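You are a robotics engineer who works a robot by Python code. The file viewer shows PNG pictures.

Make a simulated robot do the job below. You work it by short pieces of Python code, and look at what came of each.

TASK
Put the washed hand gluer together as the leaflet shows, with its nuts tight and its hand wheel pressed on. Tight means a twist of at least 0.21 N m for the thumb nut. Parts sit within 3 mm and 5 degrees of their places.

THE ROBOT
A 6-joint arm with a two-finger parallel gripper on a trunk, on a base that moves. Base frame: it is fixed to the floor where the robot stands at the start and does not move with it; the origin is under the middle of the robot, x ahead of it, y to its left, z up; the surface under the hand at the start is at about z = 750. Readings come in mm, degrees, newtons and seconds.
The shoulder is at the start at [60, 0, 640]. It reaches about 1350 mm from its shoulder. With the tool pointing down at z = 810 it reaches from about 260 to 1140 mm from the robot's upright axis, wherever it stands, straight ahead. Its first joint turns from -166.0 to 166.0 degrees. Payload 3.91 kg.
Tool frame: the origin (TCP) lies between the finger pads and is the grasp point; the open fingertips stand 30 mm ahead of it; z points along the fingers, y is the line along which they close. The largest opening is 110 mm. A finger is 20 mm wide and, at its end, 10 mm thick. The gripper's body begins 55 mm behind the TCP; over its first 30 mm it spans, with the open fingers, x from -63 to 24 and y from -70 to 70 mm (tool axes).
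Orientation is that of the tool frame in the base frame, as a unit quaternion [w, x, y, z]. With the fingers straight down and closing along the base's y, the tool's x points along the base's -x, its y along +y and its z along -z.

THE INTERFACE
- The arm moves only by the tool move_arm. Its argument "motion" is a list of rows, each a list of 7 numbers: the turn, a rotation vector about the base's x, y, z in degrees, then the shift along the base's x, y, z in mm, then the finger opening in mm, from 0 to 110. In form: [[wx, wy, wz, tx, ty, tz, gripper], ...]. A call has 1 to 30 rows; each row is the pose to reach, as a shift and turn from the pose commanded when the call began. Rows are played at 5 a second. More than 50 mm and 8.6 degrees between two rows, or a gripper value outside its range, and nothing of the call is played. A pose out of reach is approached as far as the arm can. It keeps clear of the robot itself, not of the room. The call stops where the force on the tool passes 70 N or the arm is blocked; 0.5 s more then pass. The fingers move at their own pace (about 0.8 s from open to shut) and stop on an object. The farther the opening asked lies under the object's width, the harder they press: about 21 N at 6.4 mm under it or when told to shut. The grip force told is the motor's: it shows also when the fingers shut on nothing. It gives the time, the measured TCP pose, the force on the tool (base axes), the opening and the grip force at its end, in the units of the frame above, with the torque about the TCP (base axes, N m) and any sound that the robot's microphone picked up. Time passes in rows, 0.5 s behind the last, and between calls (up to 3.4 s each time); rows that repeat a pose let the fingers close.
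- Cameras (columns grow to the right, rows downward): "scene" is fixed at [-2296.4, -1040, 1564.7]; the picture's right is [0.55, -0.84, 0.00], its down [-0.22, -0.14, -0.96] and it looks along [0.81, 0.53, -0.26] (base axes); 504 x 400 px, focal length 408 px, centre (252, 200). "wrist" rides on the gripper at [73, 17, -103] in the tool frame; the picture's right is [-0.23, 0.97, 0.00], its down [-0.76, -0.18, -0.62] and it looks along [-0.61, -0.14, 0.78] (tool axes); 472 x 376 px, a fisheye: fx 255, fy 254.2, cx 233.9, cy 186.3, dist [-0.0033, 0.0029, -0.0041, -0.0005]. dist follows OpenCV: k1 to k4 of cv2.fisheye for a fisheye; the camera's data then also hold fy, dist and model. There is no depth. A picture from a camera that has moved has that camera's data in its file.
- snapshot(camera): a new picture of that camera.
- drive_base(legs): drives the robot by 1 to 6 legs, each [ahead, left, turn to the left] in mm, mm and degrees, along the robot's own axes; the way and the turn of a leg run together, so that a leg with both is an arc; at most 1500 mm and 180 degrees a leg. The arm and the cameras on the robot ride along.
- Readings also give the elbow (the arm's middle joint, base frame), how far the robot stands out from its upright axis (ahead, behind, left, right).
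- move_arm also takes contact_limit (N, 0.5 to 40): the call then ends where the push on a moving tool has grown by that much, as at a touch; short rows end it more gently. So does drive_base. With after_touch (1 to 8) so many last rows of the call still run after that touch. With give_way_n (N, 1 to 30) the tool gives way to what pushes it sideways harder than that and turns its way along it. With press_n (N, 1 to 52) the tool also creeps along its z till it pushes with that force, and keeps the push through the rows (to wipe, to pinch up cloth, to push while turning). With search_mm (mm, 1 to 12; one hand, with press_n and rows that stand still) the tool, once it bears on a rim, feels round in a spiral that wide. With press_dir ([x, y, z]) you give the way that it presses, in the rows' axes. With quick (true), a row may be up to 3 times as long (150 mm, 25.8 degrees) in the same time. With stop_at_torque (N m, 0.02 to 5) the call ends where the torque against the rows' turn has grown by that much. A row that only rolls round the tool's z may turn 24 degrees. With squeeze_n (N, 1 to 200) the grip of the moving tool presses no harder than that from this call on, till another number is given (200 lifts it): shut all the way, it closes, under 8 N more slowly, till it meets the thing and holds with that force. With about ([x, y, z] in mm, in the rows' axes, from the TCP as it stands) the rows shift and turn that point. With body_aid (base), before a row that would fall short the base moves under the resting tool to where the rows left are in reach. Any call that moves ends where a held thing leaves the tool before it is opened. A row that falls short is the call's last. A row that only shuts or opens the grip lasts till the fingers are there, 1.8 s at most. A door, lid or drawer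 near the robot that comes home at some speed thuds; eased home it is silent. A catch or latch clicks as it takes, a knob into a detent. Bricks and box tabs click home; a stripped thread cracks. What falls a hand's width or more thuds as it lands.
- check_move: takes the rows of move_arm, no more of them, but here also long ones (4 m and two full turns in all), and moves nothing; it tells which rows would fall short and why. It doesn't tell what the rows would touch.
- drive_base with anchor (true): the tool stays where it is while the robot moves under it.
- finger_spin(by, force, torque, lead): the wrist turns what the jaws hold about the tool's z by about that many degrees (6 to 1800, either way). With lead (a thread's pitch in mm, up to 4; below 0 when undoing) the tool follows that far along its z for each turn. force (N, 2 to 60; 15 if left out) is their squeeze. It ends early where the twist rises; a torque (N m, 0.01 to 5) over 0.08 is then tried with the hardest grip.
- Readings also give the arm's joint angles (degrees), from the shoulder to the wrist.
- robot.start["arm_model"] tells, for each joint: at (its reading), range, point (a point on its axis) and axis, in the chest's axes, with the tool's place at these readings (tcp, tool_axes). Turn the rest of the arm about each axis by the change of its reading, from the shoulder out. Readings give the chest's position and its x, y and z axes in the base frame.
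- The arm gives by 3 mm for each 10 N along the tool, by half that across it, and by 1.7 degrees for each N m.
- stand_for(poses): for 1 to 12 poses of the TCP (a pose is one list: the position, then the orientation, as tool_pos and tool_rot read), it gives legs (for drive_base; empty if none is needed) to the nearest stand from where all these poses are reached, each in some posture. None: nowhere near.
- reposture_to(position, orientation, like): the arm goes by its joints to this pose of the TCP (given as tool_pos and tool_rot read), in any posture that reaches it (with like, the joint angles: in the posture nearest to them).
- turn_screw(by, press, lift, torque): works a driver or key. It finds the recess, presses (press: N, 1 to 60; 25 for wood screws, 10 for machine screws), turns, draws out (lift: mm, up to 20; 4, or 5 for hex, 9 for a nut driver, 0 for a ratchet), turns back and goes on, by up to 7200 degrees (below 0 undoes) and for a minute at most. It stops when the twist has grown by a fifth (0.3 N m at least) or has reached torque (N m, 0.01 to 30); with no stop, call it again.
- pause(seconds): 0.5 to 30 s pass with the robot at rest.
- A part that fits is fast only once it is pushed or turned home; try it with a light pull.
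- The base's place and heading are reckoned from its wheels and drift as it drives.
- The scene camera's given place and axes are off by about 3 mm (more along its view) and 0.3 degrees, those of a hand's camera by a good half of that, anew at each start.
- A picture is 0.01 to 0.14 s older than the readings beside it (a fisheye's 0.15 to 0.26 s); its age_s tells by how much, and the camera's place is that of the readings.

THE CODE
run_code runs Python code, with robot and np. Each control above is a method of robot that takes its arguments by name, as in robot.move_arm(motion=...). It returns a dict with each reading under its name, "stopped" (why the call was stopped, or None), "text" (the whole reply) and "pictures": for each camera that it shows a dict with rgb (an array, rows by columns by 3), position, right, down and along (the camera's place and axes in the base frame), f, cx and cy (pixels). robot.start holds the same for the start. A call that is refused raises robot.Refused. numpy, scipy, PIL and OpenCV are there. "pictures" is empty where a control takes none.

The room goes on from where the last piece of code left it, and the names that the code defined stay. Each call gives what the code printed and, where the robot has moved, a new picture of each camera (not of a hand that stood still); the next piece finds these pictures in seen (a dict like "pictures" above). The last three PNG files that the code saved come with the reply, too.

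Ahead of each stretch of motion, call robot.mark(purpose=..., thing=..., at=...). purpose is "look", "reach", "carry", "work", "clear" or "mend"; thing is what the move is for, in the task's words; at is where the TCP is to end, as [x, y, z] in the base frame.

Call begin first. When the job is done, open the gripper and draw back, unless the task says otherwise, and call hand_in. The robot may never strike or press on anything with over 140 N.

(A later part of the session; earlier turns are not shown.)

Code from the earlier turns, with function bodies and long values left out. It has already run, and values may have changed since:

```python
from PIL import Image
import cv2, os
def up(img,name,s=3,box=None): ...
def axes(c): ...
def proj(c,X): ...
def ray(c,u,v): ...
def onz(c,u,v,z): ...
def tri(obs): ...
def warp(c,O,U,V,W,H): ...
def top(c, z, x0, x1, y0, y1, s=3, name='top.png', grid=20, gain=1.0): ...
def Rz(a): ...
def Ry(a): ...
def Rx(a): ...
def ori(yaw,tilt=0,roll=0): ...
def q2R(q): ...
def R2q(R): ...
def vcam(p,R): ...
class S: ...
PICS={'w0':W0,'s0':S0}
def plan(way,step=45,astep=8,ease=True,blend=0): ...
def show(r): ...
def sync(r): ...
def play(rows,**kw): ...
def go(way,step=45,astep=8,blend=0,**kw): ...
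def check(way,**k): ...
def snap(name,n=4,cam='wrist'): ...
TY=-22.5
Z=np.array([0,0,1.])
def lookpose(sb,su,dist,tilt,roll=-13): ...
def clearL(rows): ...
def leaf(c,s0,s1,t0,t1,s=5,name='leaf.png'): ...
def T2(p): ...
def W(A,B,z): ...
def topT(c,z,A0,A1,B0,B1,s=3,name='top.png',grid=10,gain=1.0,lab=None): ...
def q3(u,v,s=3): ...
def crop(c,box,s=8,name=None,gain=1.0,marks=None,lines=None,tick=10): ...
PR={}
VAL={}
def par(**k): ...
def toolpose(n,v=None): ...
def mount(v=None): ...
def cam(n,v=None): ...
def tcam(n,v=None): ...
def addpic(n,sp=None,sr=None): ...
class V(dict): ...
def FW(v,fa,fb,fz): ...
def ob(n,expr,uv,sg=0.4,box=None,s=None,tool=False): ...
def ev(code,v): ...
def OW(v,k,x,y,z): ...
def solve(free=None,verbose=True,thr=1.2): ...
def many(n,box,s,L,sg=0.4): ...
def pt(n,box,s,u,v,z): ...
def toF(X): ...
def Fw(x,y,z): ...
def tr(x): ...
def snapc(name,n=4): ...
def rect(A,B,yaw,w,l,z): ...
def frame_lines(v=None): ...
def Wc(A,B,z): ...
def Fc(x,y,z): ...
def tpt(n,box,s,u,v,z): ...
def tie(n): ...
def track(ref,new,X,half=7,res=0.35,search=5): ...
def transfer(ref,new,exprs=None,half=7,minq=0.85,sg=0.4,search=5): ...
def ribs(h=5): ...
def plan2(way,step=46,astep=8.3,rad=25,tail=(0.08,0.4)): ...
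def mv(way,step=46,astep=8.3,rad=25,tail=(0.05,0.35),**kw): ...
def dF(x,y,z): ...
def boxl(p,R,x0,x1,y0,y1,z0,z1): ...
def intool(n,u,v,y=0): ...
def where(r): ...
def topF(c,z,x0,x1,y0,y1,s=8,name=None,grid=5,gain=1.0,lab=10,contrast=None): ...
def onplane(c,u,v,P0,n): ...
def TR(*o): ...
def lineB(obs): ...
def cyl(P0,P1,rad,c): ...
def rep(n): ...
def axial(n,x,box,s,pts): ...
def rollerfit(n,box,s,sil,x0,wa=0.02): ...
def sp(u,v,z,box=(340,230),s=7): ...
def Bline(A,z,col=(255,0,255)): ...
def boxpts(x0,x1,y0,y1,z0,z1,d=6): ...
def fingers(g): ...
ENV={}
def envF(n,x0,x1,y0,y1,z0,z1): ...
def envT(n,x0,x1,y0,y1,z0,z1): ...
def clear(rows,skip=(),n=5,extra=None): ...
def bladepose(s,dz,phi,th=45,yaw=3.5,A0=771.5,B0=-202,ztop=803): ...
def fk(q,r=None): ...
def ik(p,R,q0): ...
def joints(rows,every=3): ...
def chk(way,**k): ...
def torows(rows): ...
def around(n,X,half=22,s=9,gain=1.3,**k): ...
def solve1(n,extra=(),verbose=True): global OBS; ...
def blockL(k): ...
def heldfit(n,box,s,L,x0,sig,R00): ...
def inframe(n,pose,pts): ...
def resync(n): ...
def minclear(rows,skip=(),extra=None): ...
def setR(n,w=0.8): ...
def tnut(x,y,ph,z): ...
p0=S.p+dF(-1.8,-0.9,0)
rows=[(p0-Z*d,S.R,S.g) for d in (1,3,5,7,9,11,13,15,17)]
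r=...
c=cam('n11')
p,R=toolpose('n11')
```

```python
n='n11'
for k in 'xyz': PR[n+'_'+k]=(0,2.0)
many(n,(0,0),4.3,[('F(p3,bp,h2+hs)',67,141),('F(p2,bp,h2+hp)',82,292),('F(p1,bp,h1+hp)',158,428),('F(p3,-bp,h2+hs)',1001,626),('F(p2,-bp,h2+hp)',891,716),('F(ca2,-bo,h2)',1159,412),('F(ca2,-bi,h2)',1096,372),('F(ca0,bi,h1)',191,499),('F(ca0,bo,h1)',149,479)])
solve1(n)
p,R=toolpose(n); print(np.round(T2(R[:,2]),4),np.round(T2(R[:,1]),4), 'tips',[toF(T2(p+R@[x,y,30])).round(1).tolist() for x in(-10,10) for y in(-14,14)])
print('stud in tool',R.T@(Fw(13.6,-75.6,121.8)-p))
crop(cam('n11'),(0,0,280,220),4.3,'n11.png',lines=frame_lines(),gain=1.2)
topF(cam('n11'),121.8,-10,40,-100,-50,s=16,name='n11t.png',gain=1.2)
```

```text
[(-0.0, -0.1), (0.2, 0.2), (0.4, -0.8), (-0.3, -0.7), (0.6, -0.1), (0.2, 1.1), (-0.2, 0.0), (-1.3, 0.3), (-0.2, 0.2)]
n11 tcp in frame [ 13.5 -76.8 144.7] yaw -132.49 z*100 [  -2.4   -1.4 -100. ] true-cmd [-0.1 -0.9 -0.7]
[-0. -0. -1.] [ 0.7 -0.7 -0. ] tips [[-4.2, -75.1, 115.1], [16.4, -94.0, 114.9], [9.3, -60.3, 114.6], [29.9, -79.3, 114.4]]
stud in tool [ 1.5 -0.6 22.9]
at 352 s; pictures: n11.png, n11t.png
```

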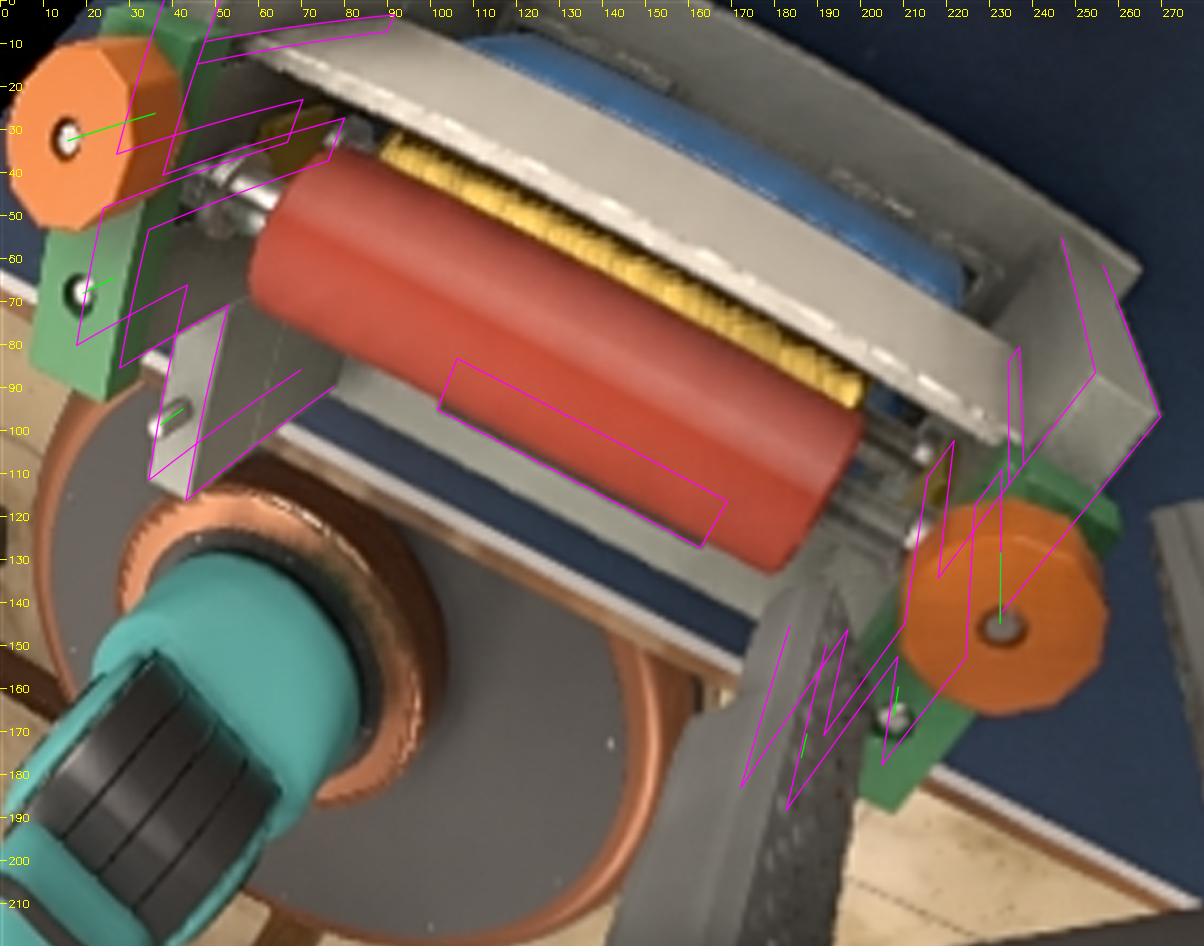

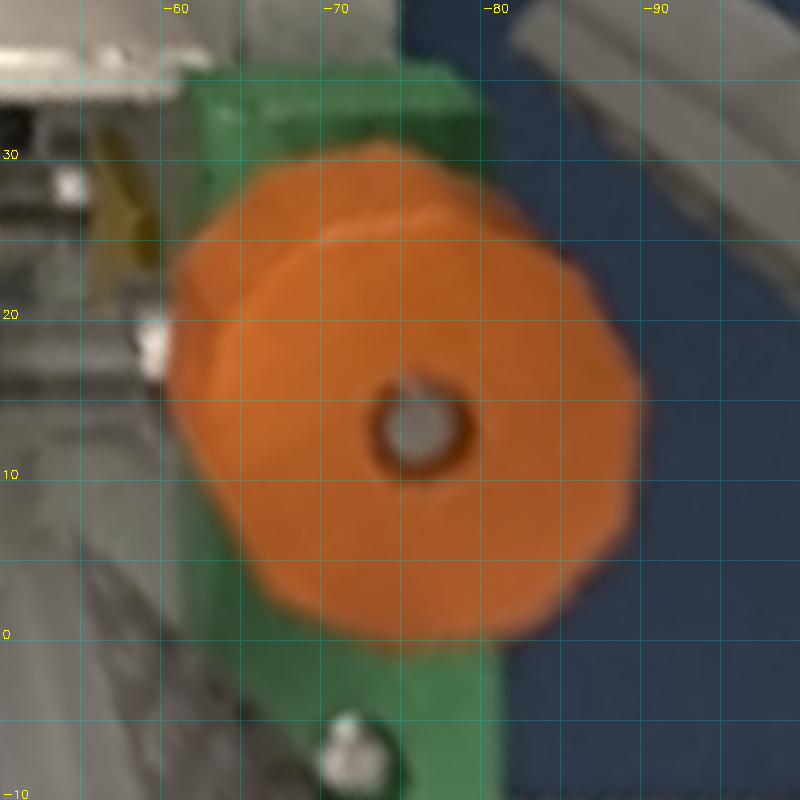

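```python
FYt=TY+VAL['Fyaw']
ptg=S.p+dF(0.1,1.2,-2.8)
robot.mark(purpose='work',thing='right thumb nut',at=ptg.tolist())
r=play(plan2([(ptg,ori(FYt-115.5),36)],tail=(0.1,)))
r=robot.move_arm(motion=[[0,0,0,0,0,0,0]],squeeze_n=200); S.g=0; S.last=r; show(r)
r=robot.pause(seconds=0.5); S.last=r; show(r); snapc('n12')
crop(tcam('n12'),(195,105,275,185),12,'n12b.png',lines=tnut(0,0,0,20)+tnut(0,0,0,32)[:1],gain=1.3)
```

```text
t 352.6 pos [ 400.4 -432.1  903.2] yaw -138.2 z [0.0, 0.004, -1.0] F [0.1, -0.6, -0.5] T [0.01, -0.01, -0.06] gap 36.5 gf 0.1 stopped None
   | joints allow a turn about the tool's z of: [80.0, -250.0]
t 353.1 pos [ 400.5 -432.   903. ] yaw -138.2 z [0.0, 0.004, -1.0] F [1.4, -3.3, 0.6] T [0.01, -0.01, -0.04] gap 27.0 gf 21.1 stopped None
   | mean force: [0.91, -1.62, 0.66]
   | joints allow a turn about the tool's z of: [80.0, -250.0]
t 353.6 pos [ 400.5 -432.   903. ] yaw -138.2 z [0.0, 0.004, -1.0] F [2.2, -2.5, 1.1] T [-0.02, 0.0, -0.03] gap 27.0 gf 21.2 stopped None
   | mean force: [1.28, -2.96, 0.29]
n12 cmd [ 534.8 -246.6  903.4] read [ 533.6 -247.   905.1] drot [0.2, -0.16, 0.13]
at 354 s; pictures: scene, wrist, n12b.png
```

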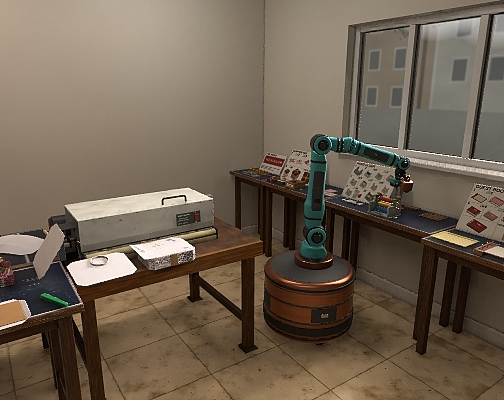

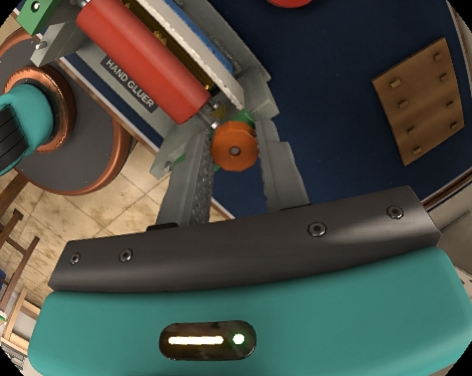

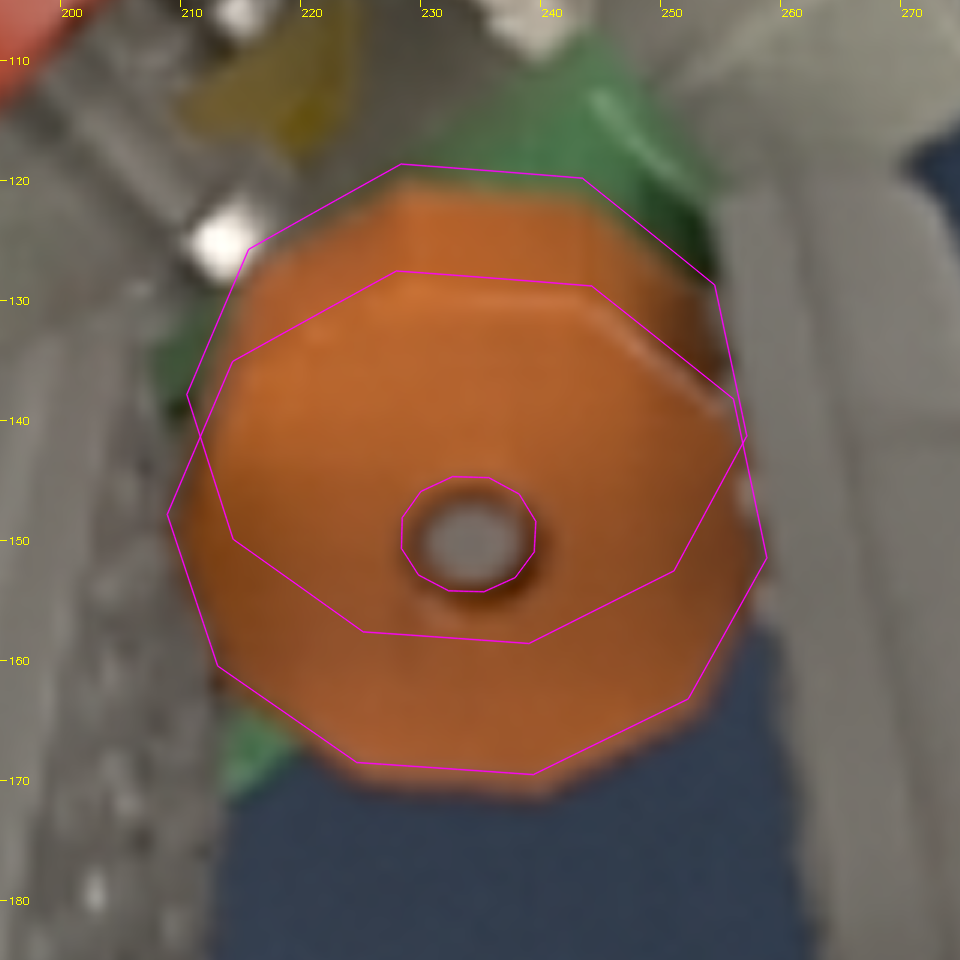

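```python
rows=[(S.p,Rz(-2.5*i)@S.R,0) for i in range(1,25)]
r=play(rows,stop_at_torque=0.28); where(r)
r=robot.pause(seconds=0.5); S.last=r; print(r['text']); snapc('n13')
crop(tcam('n13'),(195,105,275,185),12,'n13b.png',lines=tnut(0,0,0,20)+tnut(0,0,0,32)[:1],gain=1.3)
```

```text
t 357.6 pos [ 401.6 -432.8  903.4] yaw -164.0 z [0.006, -0.001, -1.0] F [-1.2, -0.4, 0.9] T [-0.03, -0.01, -0.21] gap 25.3 gf 21.2 stopped stopped in row 12: the torque grew by the amount asked; the commanded pose is now the measured one
   | joints allow a turn about the tool's z of: [60.0, -280.0]
   | stopped in row 12: the torque grew by the amount asked; the commanded pose is now the measured one
F(table) [-1.  -0.8  0.9] T [ -23.9  -20.7 -210. ] contact A,B if vertical None tcp [ 15.5 -74.2 142.6]
clock: 358.2
tool_pos: [401.6, -432.8, 903.4]
tool_rot: [0.001, 0.99, 0.14, 0.003]
ft_force: [-1.2, 0.5, 1.1]
mean force: [-0.98, 0.48, 1.17]
ft_torque: [0.0, -0.05, -0.17]
finger_gap: 25.3
gripper_force: 20.8
joint angles: [51.9, -3.3, 0.0, 111.2, 0.2, 71.7, 112.0]
elbow: [66.8, -9.2, 1234.6]
robot x, y, heading: [0.8, -3.1, -0.0]
stands out: [501.0, 305.0, 305.0, 499.0]
chest position: [60.3, -1.5, 639.0]
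chest axes: [[1.0, -0.0001, -0.0019], [0.0001, 1.0, 0.0013], [0.0019, -0.0013, 1.0]]
n13 cmd [ 536.7 -246.2  903.4] read [ 536.1 -247.2  904. ] drot [-0.13, 0.07, 0.17]
at 358 s; pictures: scene, wrist, n13b.png
```

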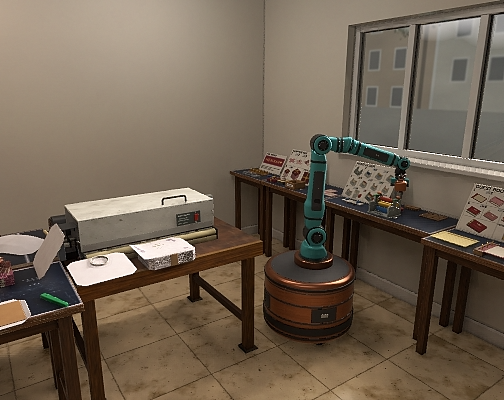

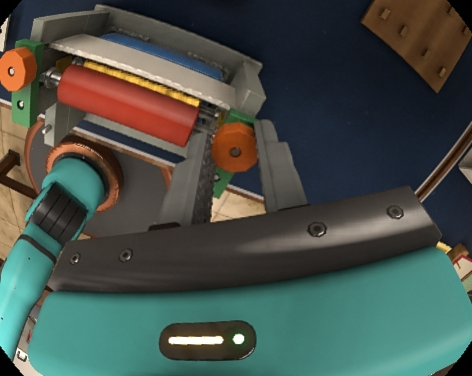

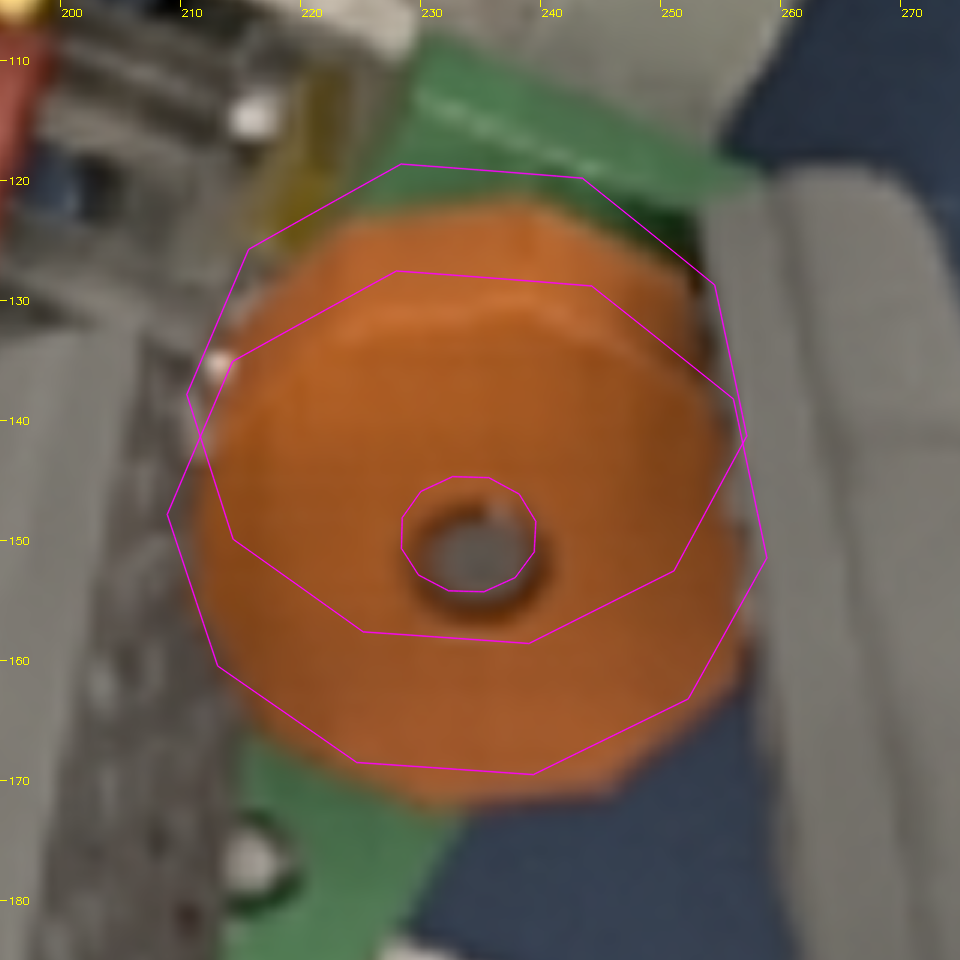

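```python
q=robot.snapshot(camera='wrist'); print([k for k in q]); 
rows=[(S.p,Rz(-x)@S.R,0) for x in (2,4,6)]
r=play(rows); where(r)
r=robot.pause(seconds=0.5); S.last=r; print(r['ft_torque'],r['finger_gap']); snapc('n14')
crop(tcam('n14'),(195,105,275,185),12,'n14b.png',lines=tnut(0,0,0,20)+tnut(0,0,0,32)[:1],gain=1.3)
```

```text
['stopped', 'text', 'taken', 'pictures']
t 359.1 pos [ 401.6 -433.   903.4] yaw -168.9 z [0.002, -0.004, -1.0] F [-0.9, 1.8, -0.5] T [-0.07, -0.05, 0.26] gap 25.3 gf 21.0 stopped None
   | joints allow a turn about the tool's z of: [50.0, -290.0]
F(table) [-1.5  1.3 -0.5] T [-45.5 -73.  260. ] contact A,B if vertical None tcp [ 15.6 -74.4 142.6]
[-0.05, -0.01, 0.16] 25.3
n14 cmd [ 536.7 -246.2  903.4] read [ 535.5 -246.7  905.5] drot [-0.12, 0.12, 0.96]
at 360 s; pictures: scene, wrist, n14b.png
```

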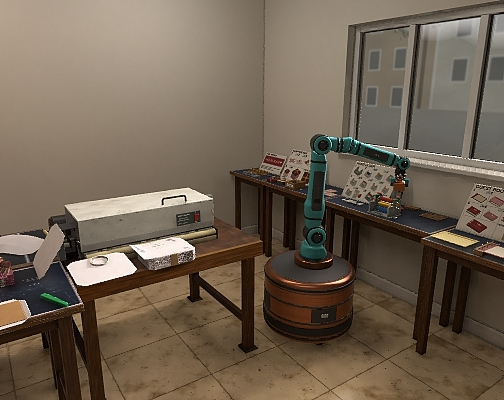

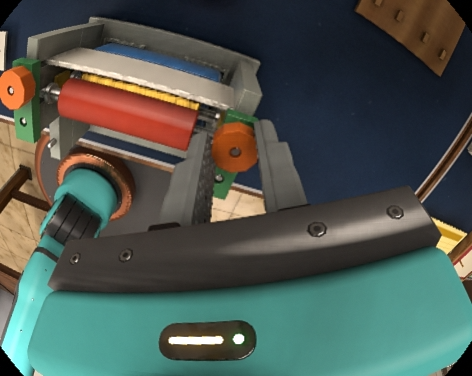

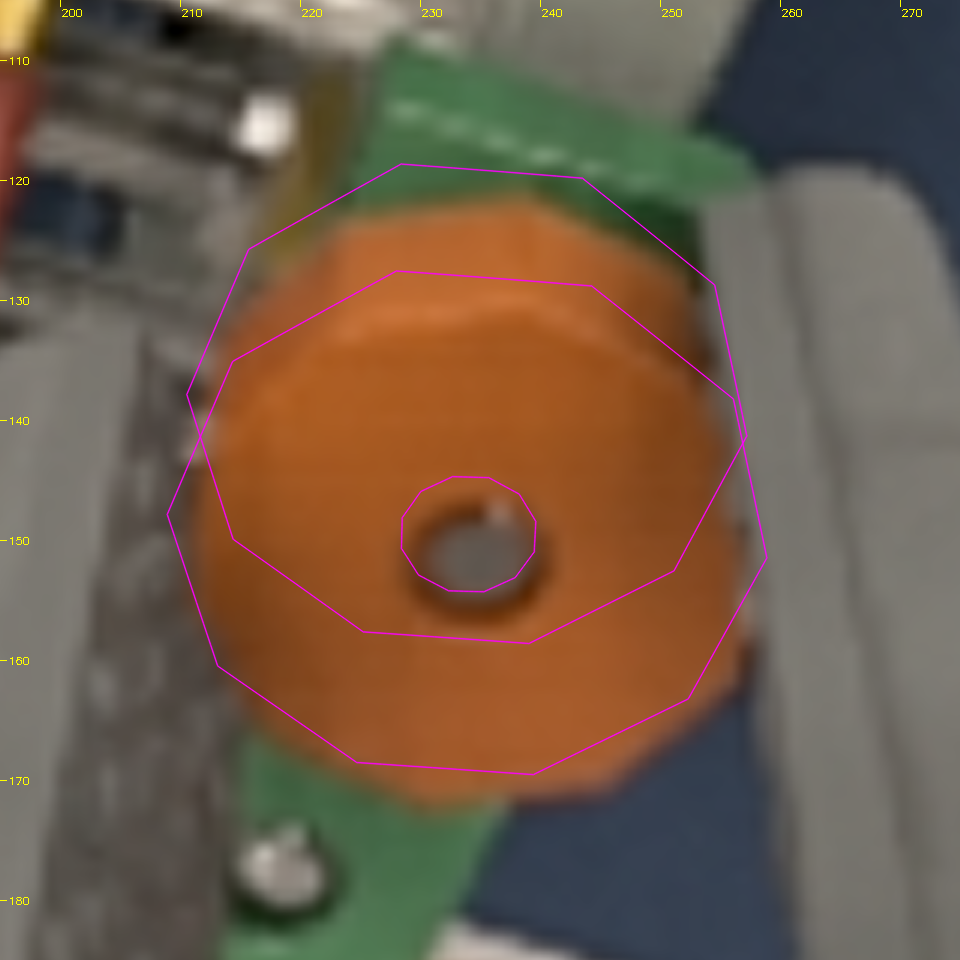

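```python
rows=[(S.p,Rz(-x)@S.R,0) for x in (3,6,9,12,15)]
r=play(rows); where(r)
r=robot.pause(seconds=0.5); S.last=r; print(r['ft_torque'],r['finger_gap']); snapc('n15')
crop(tcam('n15'),(195,105,275,185),12,'n15b.png',lines=tnut(0,0,0,20)+tnut(0,0,0,32)[:1],gain=1.3)
```

```text
t 361.0 pos [ 401.8 -432.1  904.5] yaw 176.2 z [0.004, -0.006, -1.0] F [3.0, -2.8, -0.2] T [-0.01, -0.12, 0.33] gap 25.3 gf 21.1 stopped None
   | joints allow a turn about the tool's z of: [40.0, -300.0]
F(table) [ 3.8 -1.4 -0.2] T [  36.7 -114.7  330. ] contact A,B if vertical None tcp [ 15.4 -73.5 143.7]
[-0.01, -0.03, 0.21] 25.3
n15 cmd [ 536.7 -246.2  903.4] read [ 536.  -246.5  905.2] drot [-0.12, 0.15, 1.14]
at 362 s; pictures: scene, wrist, n15b.png
```

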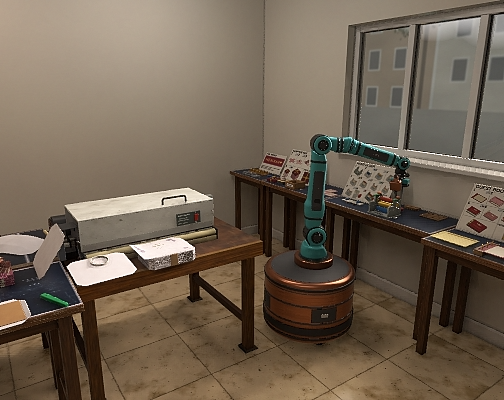

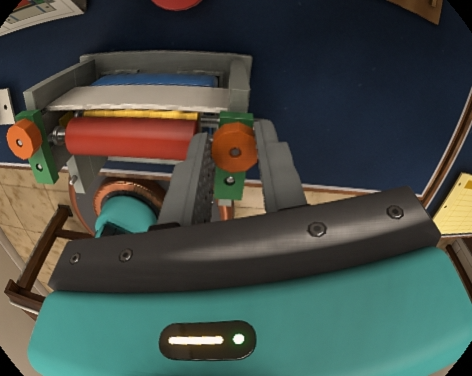

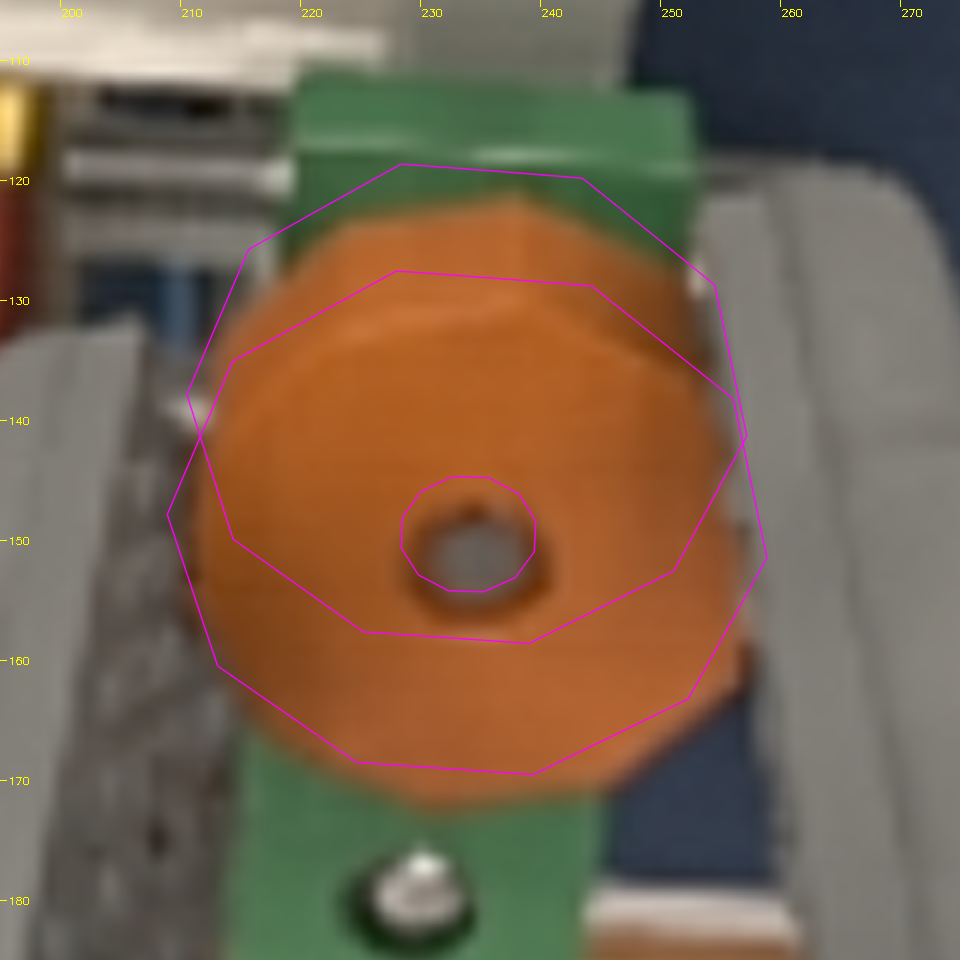

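```python
print(list(PICS))
ims=[]
for n in ('n6','n5','n1','g8','k4','g5'):
    c=cam(n) if n+'_x' in VAL else None
    im=topT(c,767,475,570,15,235,s=4,name=None,grid=10,gain=1.0,lab=20); cv2.putText(im,n,(800,370),0,0.8,(255,0,0),2); ims.append(im)
    print(n,T2(c['position']))
Image.fromarray(np.vstack([np.hstack(ims[i:i+2]) for i in (0,2,4)])).save('pl.png')
crop(cam('n4'),(290,110,460,200),7,'lf.png',gain=1.0)
```

```text
['w0', 's0', 'l1', 'l2', 'l3', 's1', 'f1', 'f2', 'f3', 't1', 's2', 't2', 't3', 't4', 't5', 't6', 's3', 's4', 't7', 's5', 't8', 't9', 's6', 't10', 's7', 't11', 't12', 't13', 't14', 'y1', 'y2', 'y3', 'y4', 's8', 'y5', 'y6', 'y7', 'y8', 'b1', 's9', 'b2', 'b3', 'b4', 'b5', 'k1', 'k2', 'k3', 'k4', 'k5', 's10', 'k6', 'k7', 'k8', 'k9', 'r1', 'r2', 'r3', 'r4', 'r5', 'g1', 'g2', 'g3', 'g4', 'g5', 'g6', 'g7', 'g8', 'n1', 'n2', 'n3', 'n4', 'n5', 'n6', 'n7', 'n8', 'n9', 'n10', 'n11', 'n12', 'n13', 'n14', 'n15']
n6 [ 467.9  -71.1 1008.1]
n5 [ 604.   -84.8 1010.5]
n1 [395.6 117.3 920.6]
g8 [449.5 -80.9 998.4]
k4 [464.1 -79.4 965.9]
g5 [452.6 -61.4 920.4]
at 362 s; pictures: pl.png, lf.png
```

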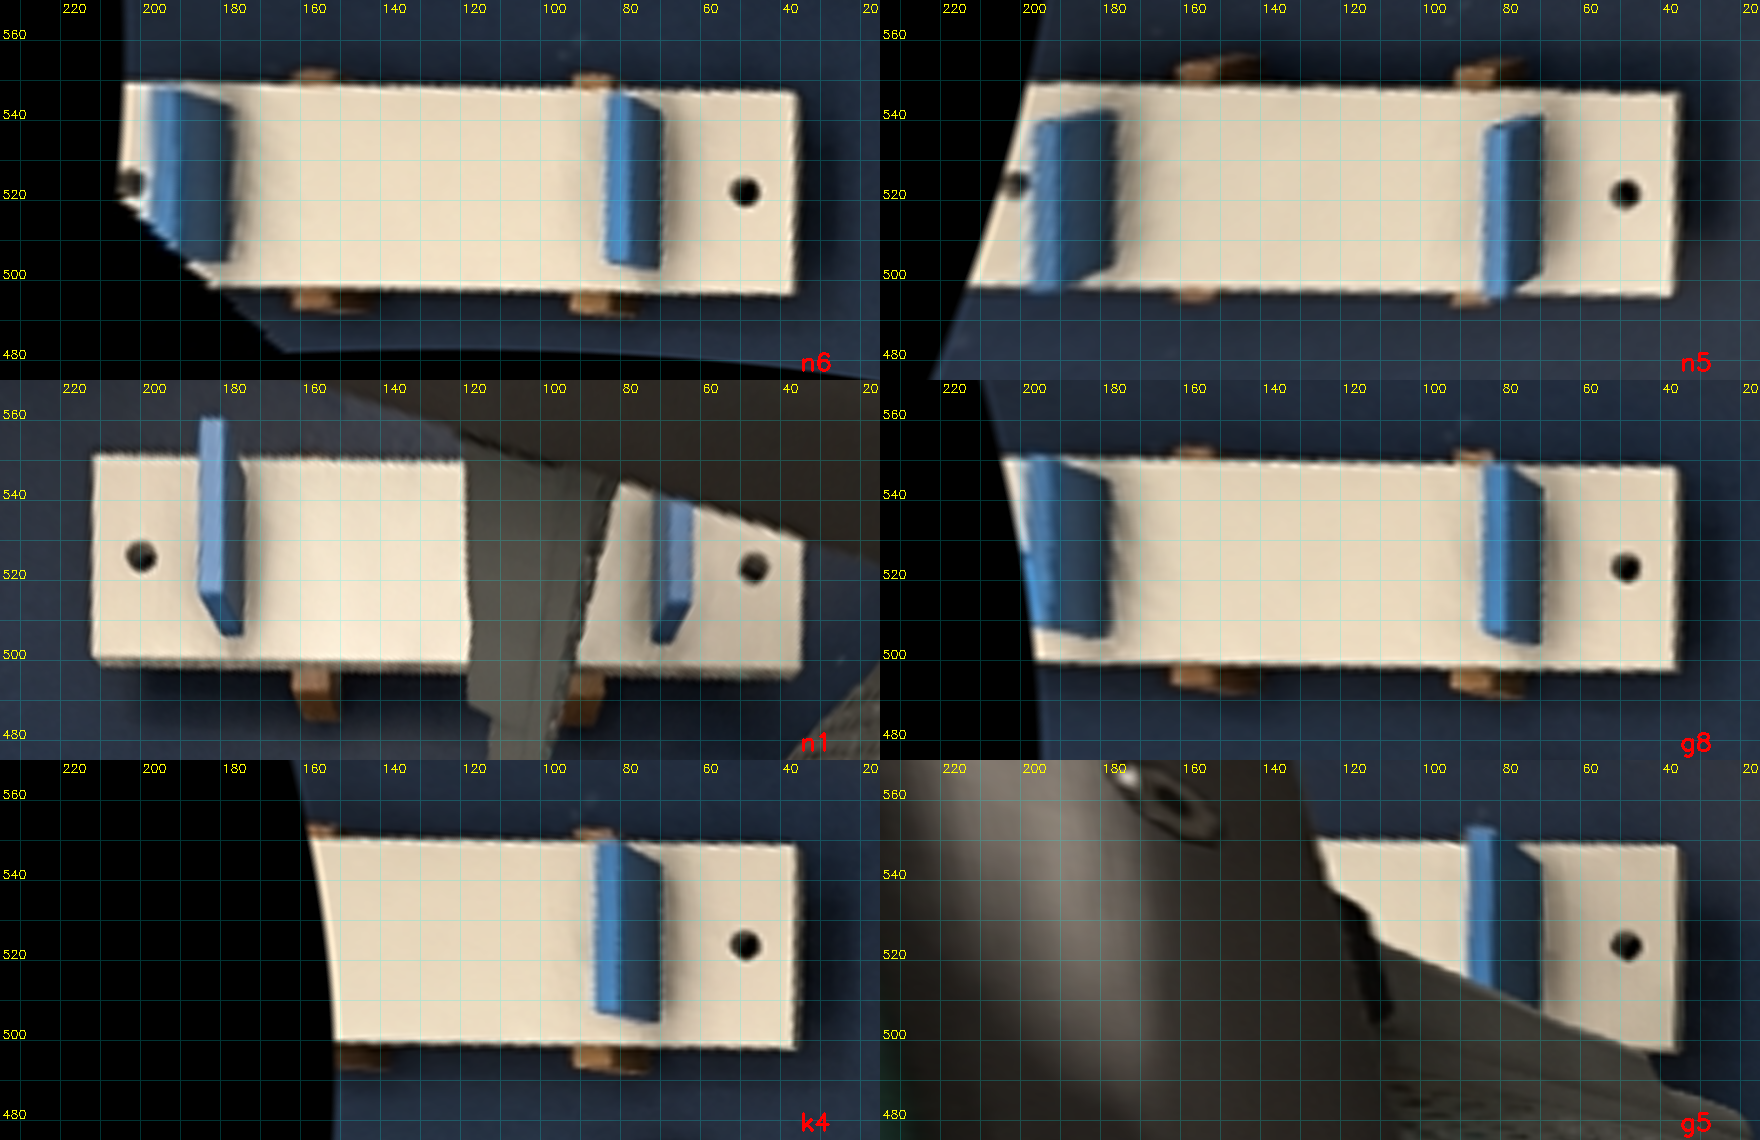

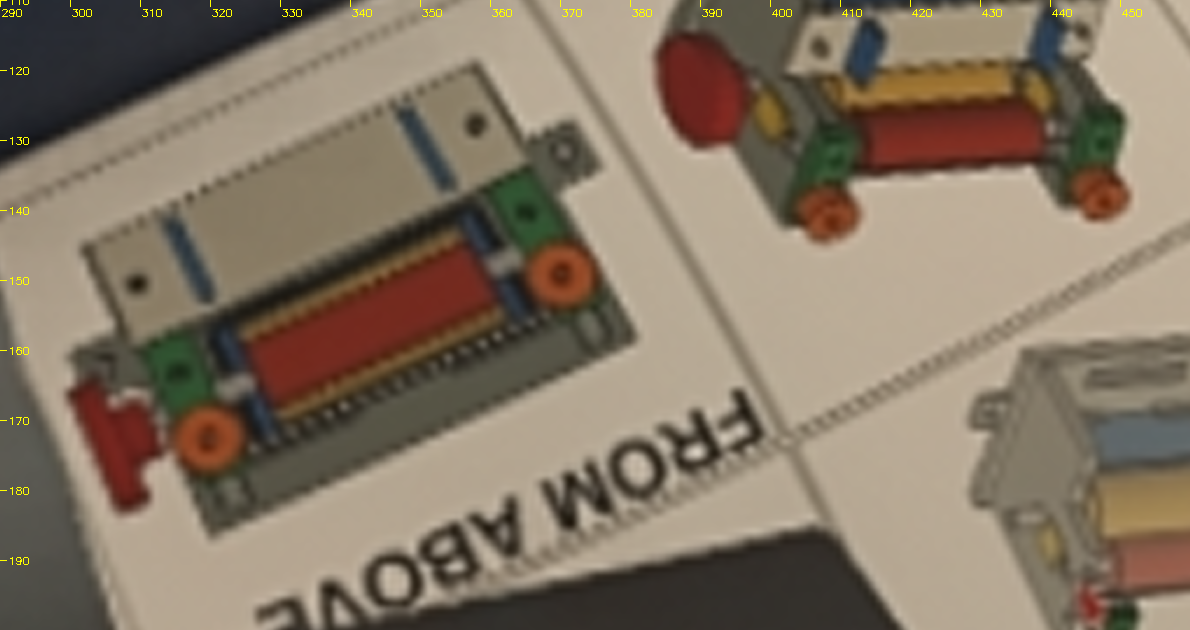

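```python
X=fingers(51); 
for z in np.unique(X[:,2].round(1)): m=np.abs(X[:,2]-z)<0.06; print(z,X[m,1].max().round(1),X[m,0].max().round(1))
crop(tcam('n6'),(130,100,340,230),5.5,'fg.png',gain=1.3)
crop(cam('n1'),(0,0,472,376),2.6,'n1f.png',gain=1.1)
```

```text
-55.0 41.5 10.0
-50.0 41.5 10.0
-45.0 41.5 10.0
-40.0 41.5 10.0
-35.0 41.5 10.0
-30.0 41.5 10.0
-25.0 41.5 10.0
-20.0 41.5 10.0
-15.0 41.5 10.0
-10.0 41.5 10.0
-5.0 41.5 10.0
0.0 41.5 10.0
3.0 35.5 10.0
6.0 35.5 10.0
9.0 35.5 10.0
12.0 35.5 10.0
15.0 35.5 10.0
18.0 35.5 10.0
21.0 35.5 10.0
24.0 35.5 10.0
27.0 35.5 10.0
30.0 35.5 10.0
at 362 s; pictures: fg.png, n1f.png
```

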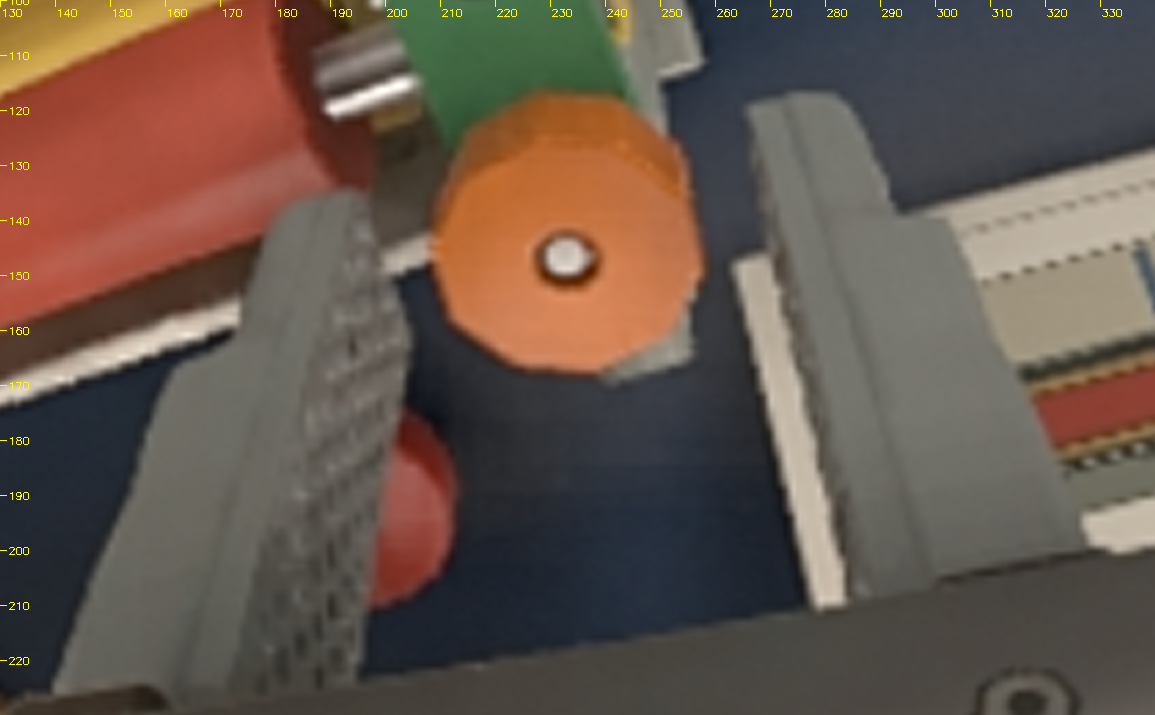

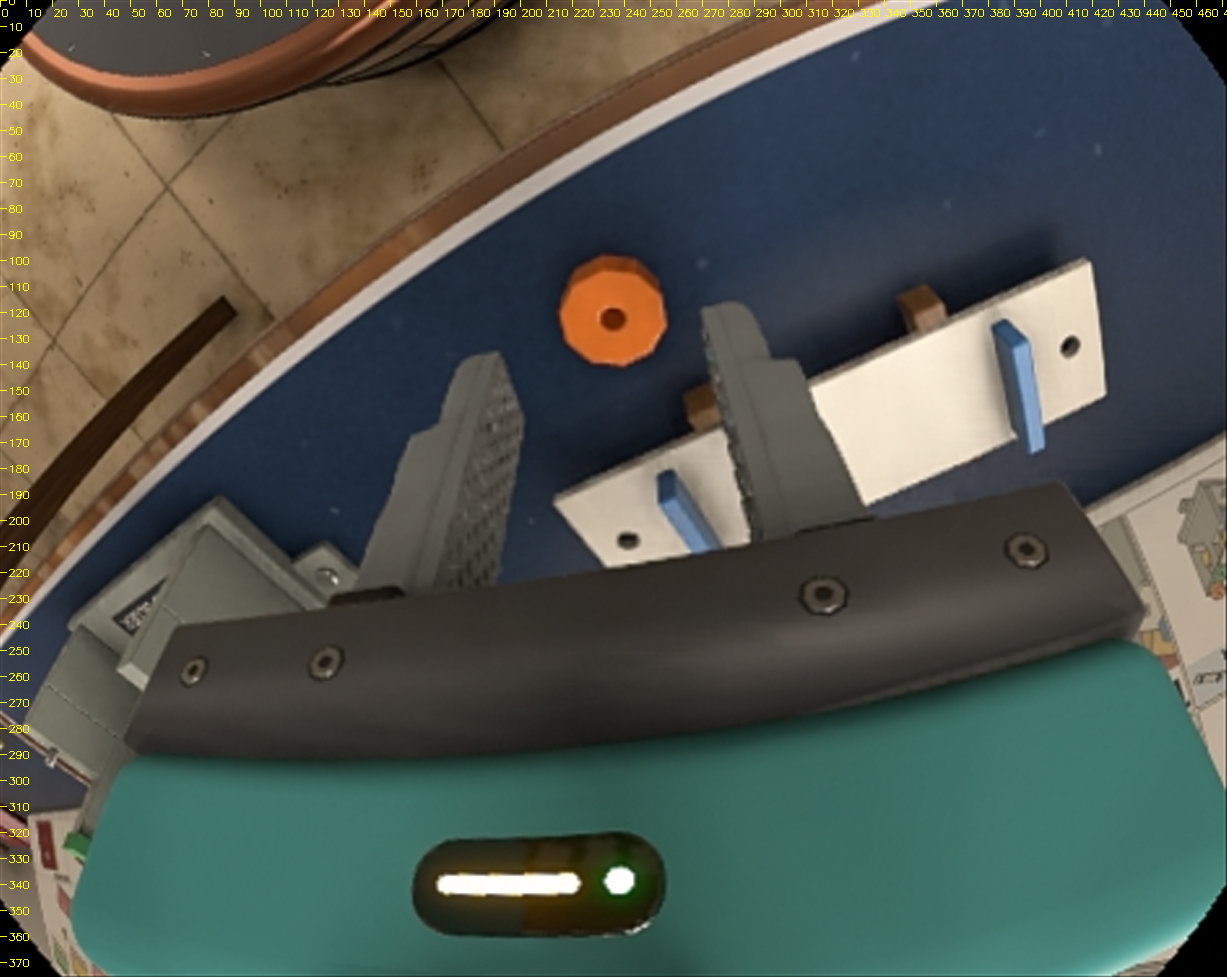

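```python
c=tcam('n6')
def onx(u,v,x):
    d=ray(c,130+u/5.5,100+v/5.5); p=np.asarray(c['position']); return (p+d*(x-p[0])/d[0]).round(1)
for uv in [(750,108),(840,95),(865,130),(890,215),(945,215),(1085,530),(845,600),(790,330)]: print(uv,onx(*uv,10),onx(*uv,8))
for uv in [(355,192),(285,205),(240,340),(175,370),(55,690),(245,690)]: print(uv,onx(*uv,10))
print([ (k, v) for k,v in ENV.items() if 'roll' in k])
```

```text
(750, 108) [10. 21. 29.] [ 8.  21.2 33.4]
(840, 95) [10.  30.3 28.2] [ 8.  30.7 32.5]
(865, 130) [10.  31.2 19.2] [ 8.  31.7 23.2]
(890, 215) [10.  30.2  2. ] [ 8.  30.7  5.5]
(945, 215) [10.  34.8  0.4] [ 8.  35.4  3.8]
(1085, 530) [ 10.   34.8 -40.4] [  8.   35.4 -38.4]
(845, 600) [ 10.   19.1 -42.6] [  8.   19.2 -40.6]
(790, 330) [ 10.   19.5 -12.7] [ 8.  19.6 -9.7]
(355, 192) [ 10.  -21.2  28.9]
(285, 205) [ 10.  -29.3  29.8]
(240, 340) [ 10.  -28.9   3. ]
(175, 370) [ 10.  -34.9   0.3]
(55, 690) [ 10.  -35.2 -39.3]
(245, 690) [ 10.  -19.7 -42. ]
[('yroll', (array([ 504.3, -222.9,  788.8]), array([ 536.3, -120.9,  826.8]))), ('rroll', (array([ 505.3, -222.9,  832.8]), array([ 535.3, -120.9,  862.3])))]
at 362 s; pictures: none, as the robot has not moved
```

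```python
ENV['nutR']=(np.array([520.6,-261.7,870.]),np.array([548.9,-233.4,883.]))
robot.mark(purpose='clear',thing='right thumb nut',at=(S.p+Z*25).tolist())
r=play([(S.p,S.R,42)])
pc=np.array([(522.1+523.8)/2+0.3,(47.1+199.7)/2+0.6]); pyaw=-np.degrees(np.arctan2(523.8-522.1,199.7-47.1))
RP=ori(TY-90+pyaw); ph=W(pc[0],pc[1],822)
way=[(S.p+Z*26,None,44),(W(530,-60,935),ori(TY-115),60),(W(524,95,890),RP,66),(W(pc[0],pc[1],850),None,66),(ph,None,66)]
rows=plan2(way,rad=18); m=minclear(rows[1:],skip=[('fingers','plate')])
print(robot.check_move(motion=torows(rows))['text'],len(rows))
if m>4:
    robot.mark(purpose='reach',thing='feed table',at=ph.tolist())
    r=play(rows); S.last=robot.pause(seconds=0.5); snapc('p1')
    topT(cam('p1'),767.2,475,570,15,235,s=5.5,name='p1t.png',grid=10,lab=20)
```

```text
t 362.5 pos [ 400.1 -431.4  904.9] yaw 175.4 z [-0.0, -0.004, -1.0] F [-0.4, -0.1, 0.5] T [0.0, 0.02, 0.02] gap 42.1 gf 0.1 stopped None
   | mean force: [0.22, -0.89, 0.09]
   | joints allow a turn about the tool's z of: [40.0, -300.0]
clearances [('fingers', 'nutR', 18.0, 0), ('fingers', 'nutL', 19.8, 2), ('fingers', 'studR', 23.1, 0), ('fingers', 'studL', 24.9, 2), ('fingers', 'barR', 30.1, 0)] of 12
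every row is in reach 13
t 366.3 pos [530.  -84.6 821.2] yaw -112.3 z [0.005, 0.003, -1.0] F [-0.8, 0.2, -0.1] T [-0.01, -0.01, -0.03] gap 66.2 gf 0.1 stopped None
   | joints allow a turn about the tool's z of: [70.0, -270.0]
p1 cmd [523.2 124.  822. ] read [521.4 124.7 822.3] drot [0.11, -0.15, 0.87]
at 367 s; pictures: scene, wrist, p1t.png
```

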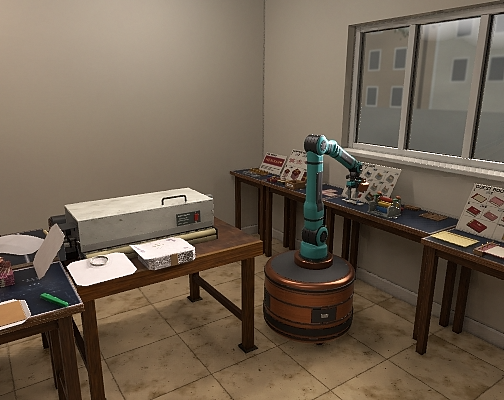

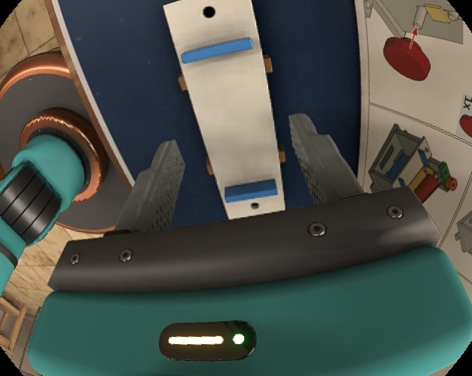

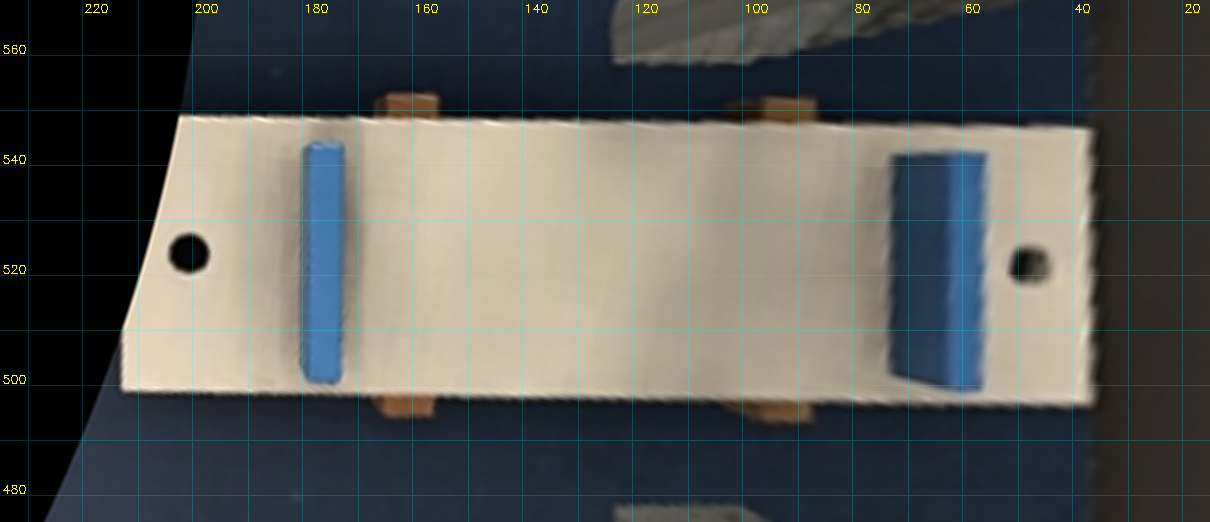

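```python
c=cam('p1'); ct=tcam('p1')
uvL=proj(c,W(570-253/5.5,235-189/5.5,767.2)); uvR=proj(c,W(570-266/5.5,235-1029/5.5,767.2)); print(uvL,uvR)
p,R=toolpose('p1')
for z in (766,767.2,768.5,769.5):
    hl=onz(c,*uvL,z);hr=onz(c,*uvR,z); m_=(hl+hr)/2; d=R.T@(hl-hr)
    print(z,np.linalg.norm(hl-hr).round(1),(R.T@(m_-p)).round(1),T2(m_-p),'yaw in tool %.2f'%np.degrees(np.arctan2(d[1],d[0])))
print(S.last['tool_pos'],T2(S.last['tool_pos']))
```

```text
[208.7  11.7] [254.3 205.4]
766 153.9 [-1.2  1.2 56.3] [  1.3  -1.  -56.3] yaw in tool 1.12
767.2 152.7 [-0.6  1.3 55.1] [  1.4  -0.5 -55.1] yaw in tool 1.12
768.5 151.5 [-0.   1.4 53.8] [  1.5   0.1 -53.8] yaw in tool 1.12
769.5 150.5 [ 0.4  1.5 52.8] [  1.6   0.6 -52.8] yaw in tool 1.12
[530.0, -84.6, 821.2] [522.  124.7 821.2]
at 367 s; pictures: none, as the robot has not moved
```

```python
setR('p1',0.9)
pg=S.p+W(1.4,0,-29.8); Rg=ori(TY-90+pyaw-0.2)
robot.mark(purpose='reach',thing='feed table',at=pg.tolist())
r=play(plan2([(pg,Rg,60)],tail=(0.05,0.3)))
if not r['stopped']:
    r=play([(S.p,S.R,30)]); S.last=robot.pause(seconds=0.5); snapc('p2')
    def topTool(n,z,x0,x1,y0,y1,s,name,gain=1.0):
        im=warp(tcam(n),np.array([x1,y0,z],float),np.array([0,1/s,0]),np.array([-1/s,0,0]),int((y1-y0)*s),int((x1-x0)*s))
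        im=np.clip(255*(im/255.)**(1/gain),0,255).astype(np.uint8).copy(); ov=im.copy()
        for x in range(int(np.ceil(x0/10))*10,int(x1),10): q=int(round((x1-x)*s)); cv2.line(ov,(0,q),(im.shape[1],q),(0,255,255),1); [cv2.putText(o,str(x),(2,q-2),0,0.4,(255,255,0),1) for o in(im,ov)]
        for y in range(int(np.ceil(y0/10))*10,int(y1),10): q=int(round((y-y0)*s)); cv2.line(ov,(q,0),(q,im.shape[0]),(0,255,255),1); [cv2.putText(o,str(y),(q+2,12),0,0.4,(255,255,0),1) for o in(im,ov)]
        im=cv2.addWeighted(im,0.82,ov,0.18,0); Image.fromarray(im).save(name); return im
    topTool('p2',24,-90,95,-45,45,6,'p2t.png')
```

```text
t 367.6 pos [531.1 -85.5 793.5] yaw -113.4 z [0.001, 0.003, -1.0] F [0.1, 0.6, 0.1] T [0.02, 0.01, 0.01] gap 60.2 gf 0.1 stopped None
   | joints allow a turn about the tool's z of: [70.0, -270.0]
t 368.1 pos [532.8 -86.4 792.9] yaw -113.4 z [-0.005, -0.003, -1.0] F [0.0, 0.9, 0.7] T [0.05, -0.09, -0.01] gap 49.8 gf 20.9 stopped None
   | mean force: [-0.36, -0.23, 0.58]
   | joints allow a turn about the tool's z of: [70.0, -270.0]
p2 cmd [524.6 124.  792.2] read [524.6 124.3 793.4] drot [-0.08, 0.32, 0.08]
at 369 s; pictures: scene, wrist, p2t.png
```

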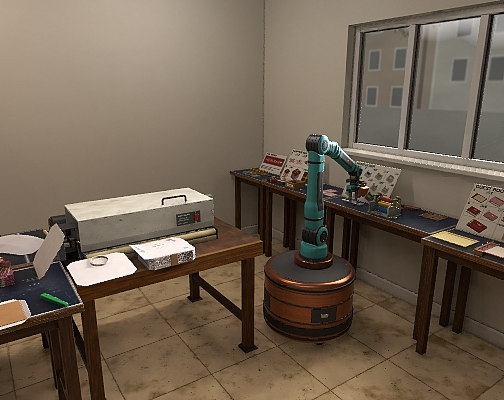

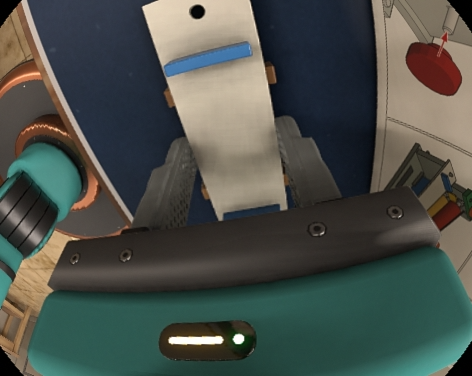

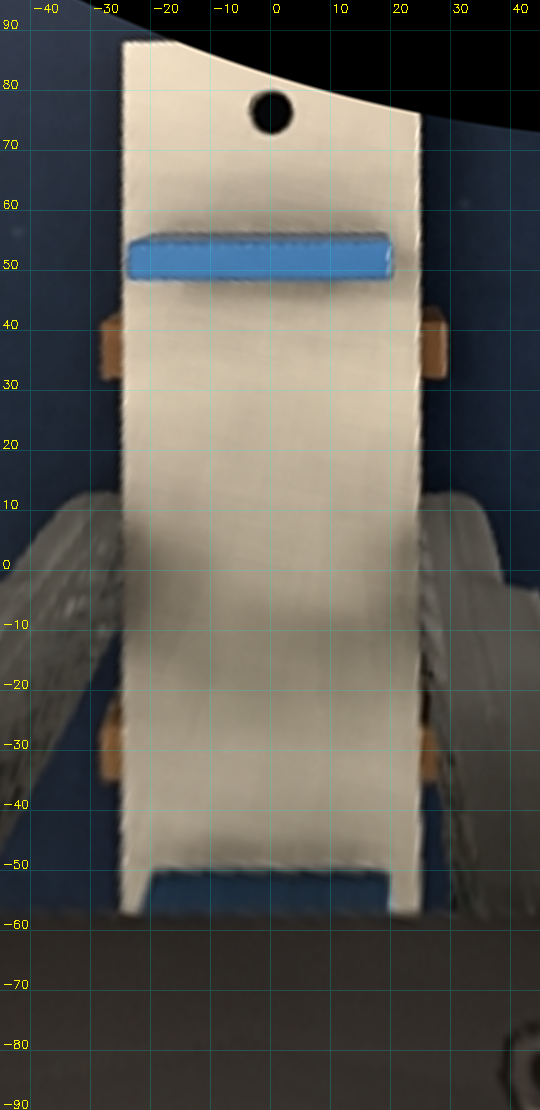

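```python
platepts=np.r_[boxpts(-88,88,-25,25,24,28,4),boxpts(50,56,-20,20,9,24,4),boxpts(-56,-50,-20,20,9,24,4)]
ENVplate=ENV.pop('plate')
RPP=ori(FYt-90); pp=Fw(-60,0,110.5)
way=[(S.p+Z*35,None,None),(W(480,70,900),RPP,None),(W(455,-60,915),None,None),(Fw(-67,0,145),None,None),(Fw(-65,0,118),None,None),(pp,None,None)]
rows=plan2(way,rad=15); m=minclear(rows,extra=platepts)
dense=plan2(way,step=5,rad=15); m=minclear(dense[:-6],extra=platepts)
print(robot.check_move(motion=torows(rows))['text'],len(rows))
```

```text
clearances [('held', 'highL', 4.2, 10), ('held', 'highR', 4.5, 10), ('held', 'pinFL', 6.8, 10), ('held', 'pinFR', 6.8, 10), ('held', 'barL', 8.8, 8)] of 11
clearances [('held', 'barL', 8.6, 40), ('held', 'barR', 9.6, 77), ('held', 'highL', 10.3, 77), ('held', 'highR', 10.6, 77), ('fingers', 'barL', 13.6, 64)] of 78
every row is in reach 11
at 369 s; pictures: scene, wrist
```

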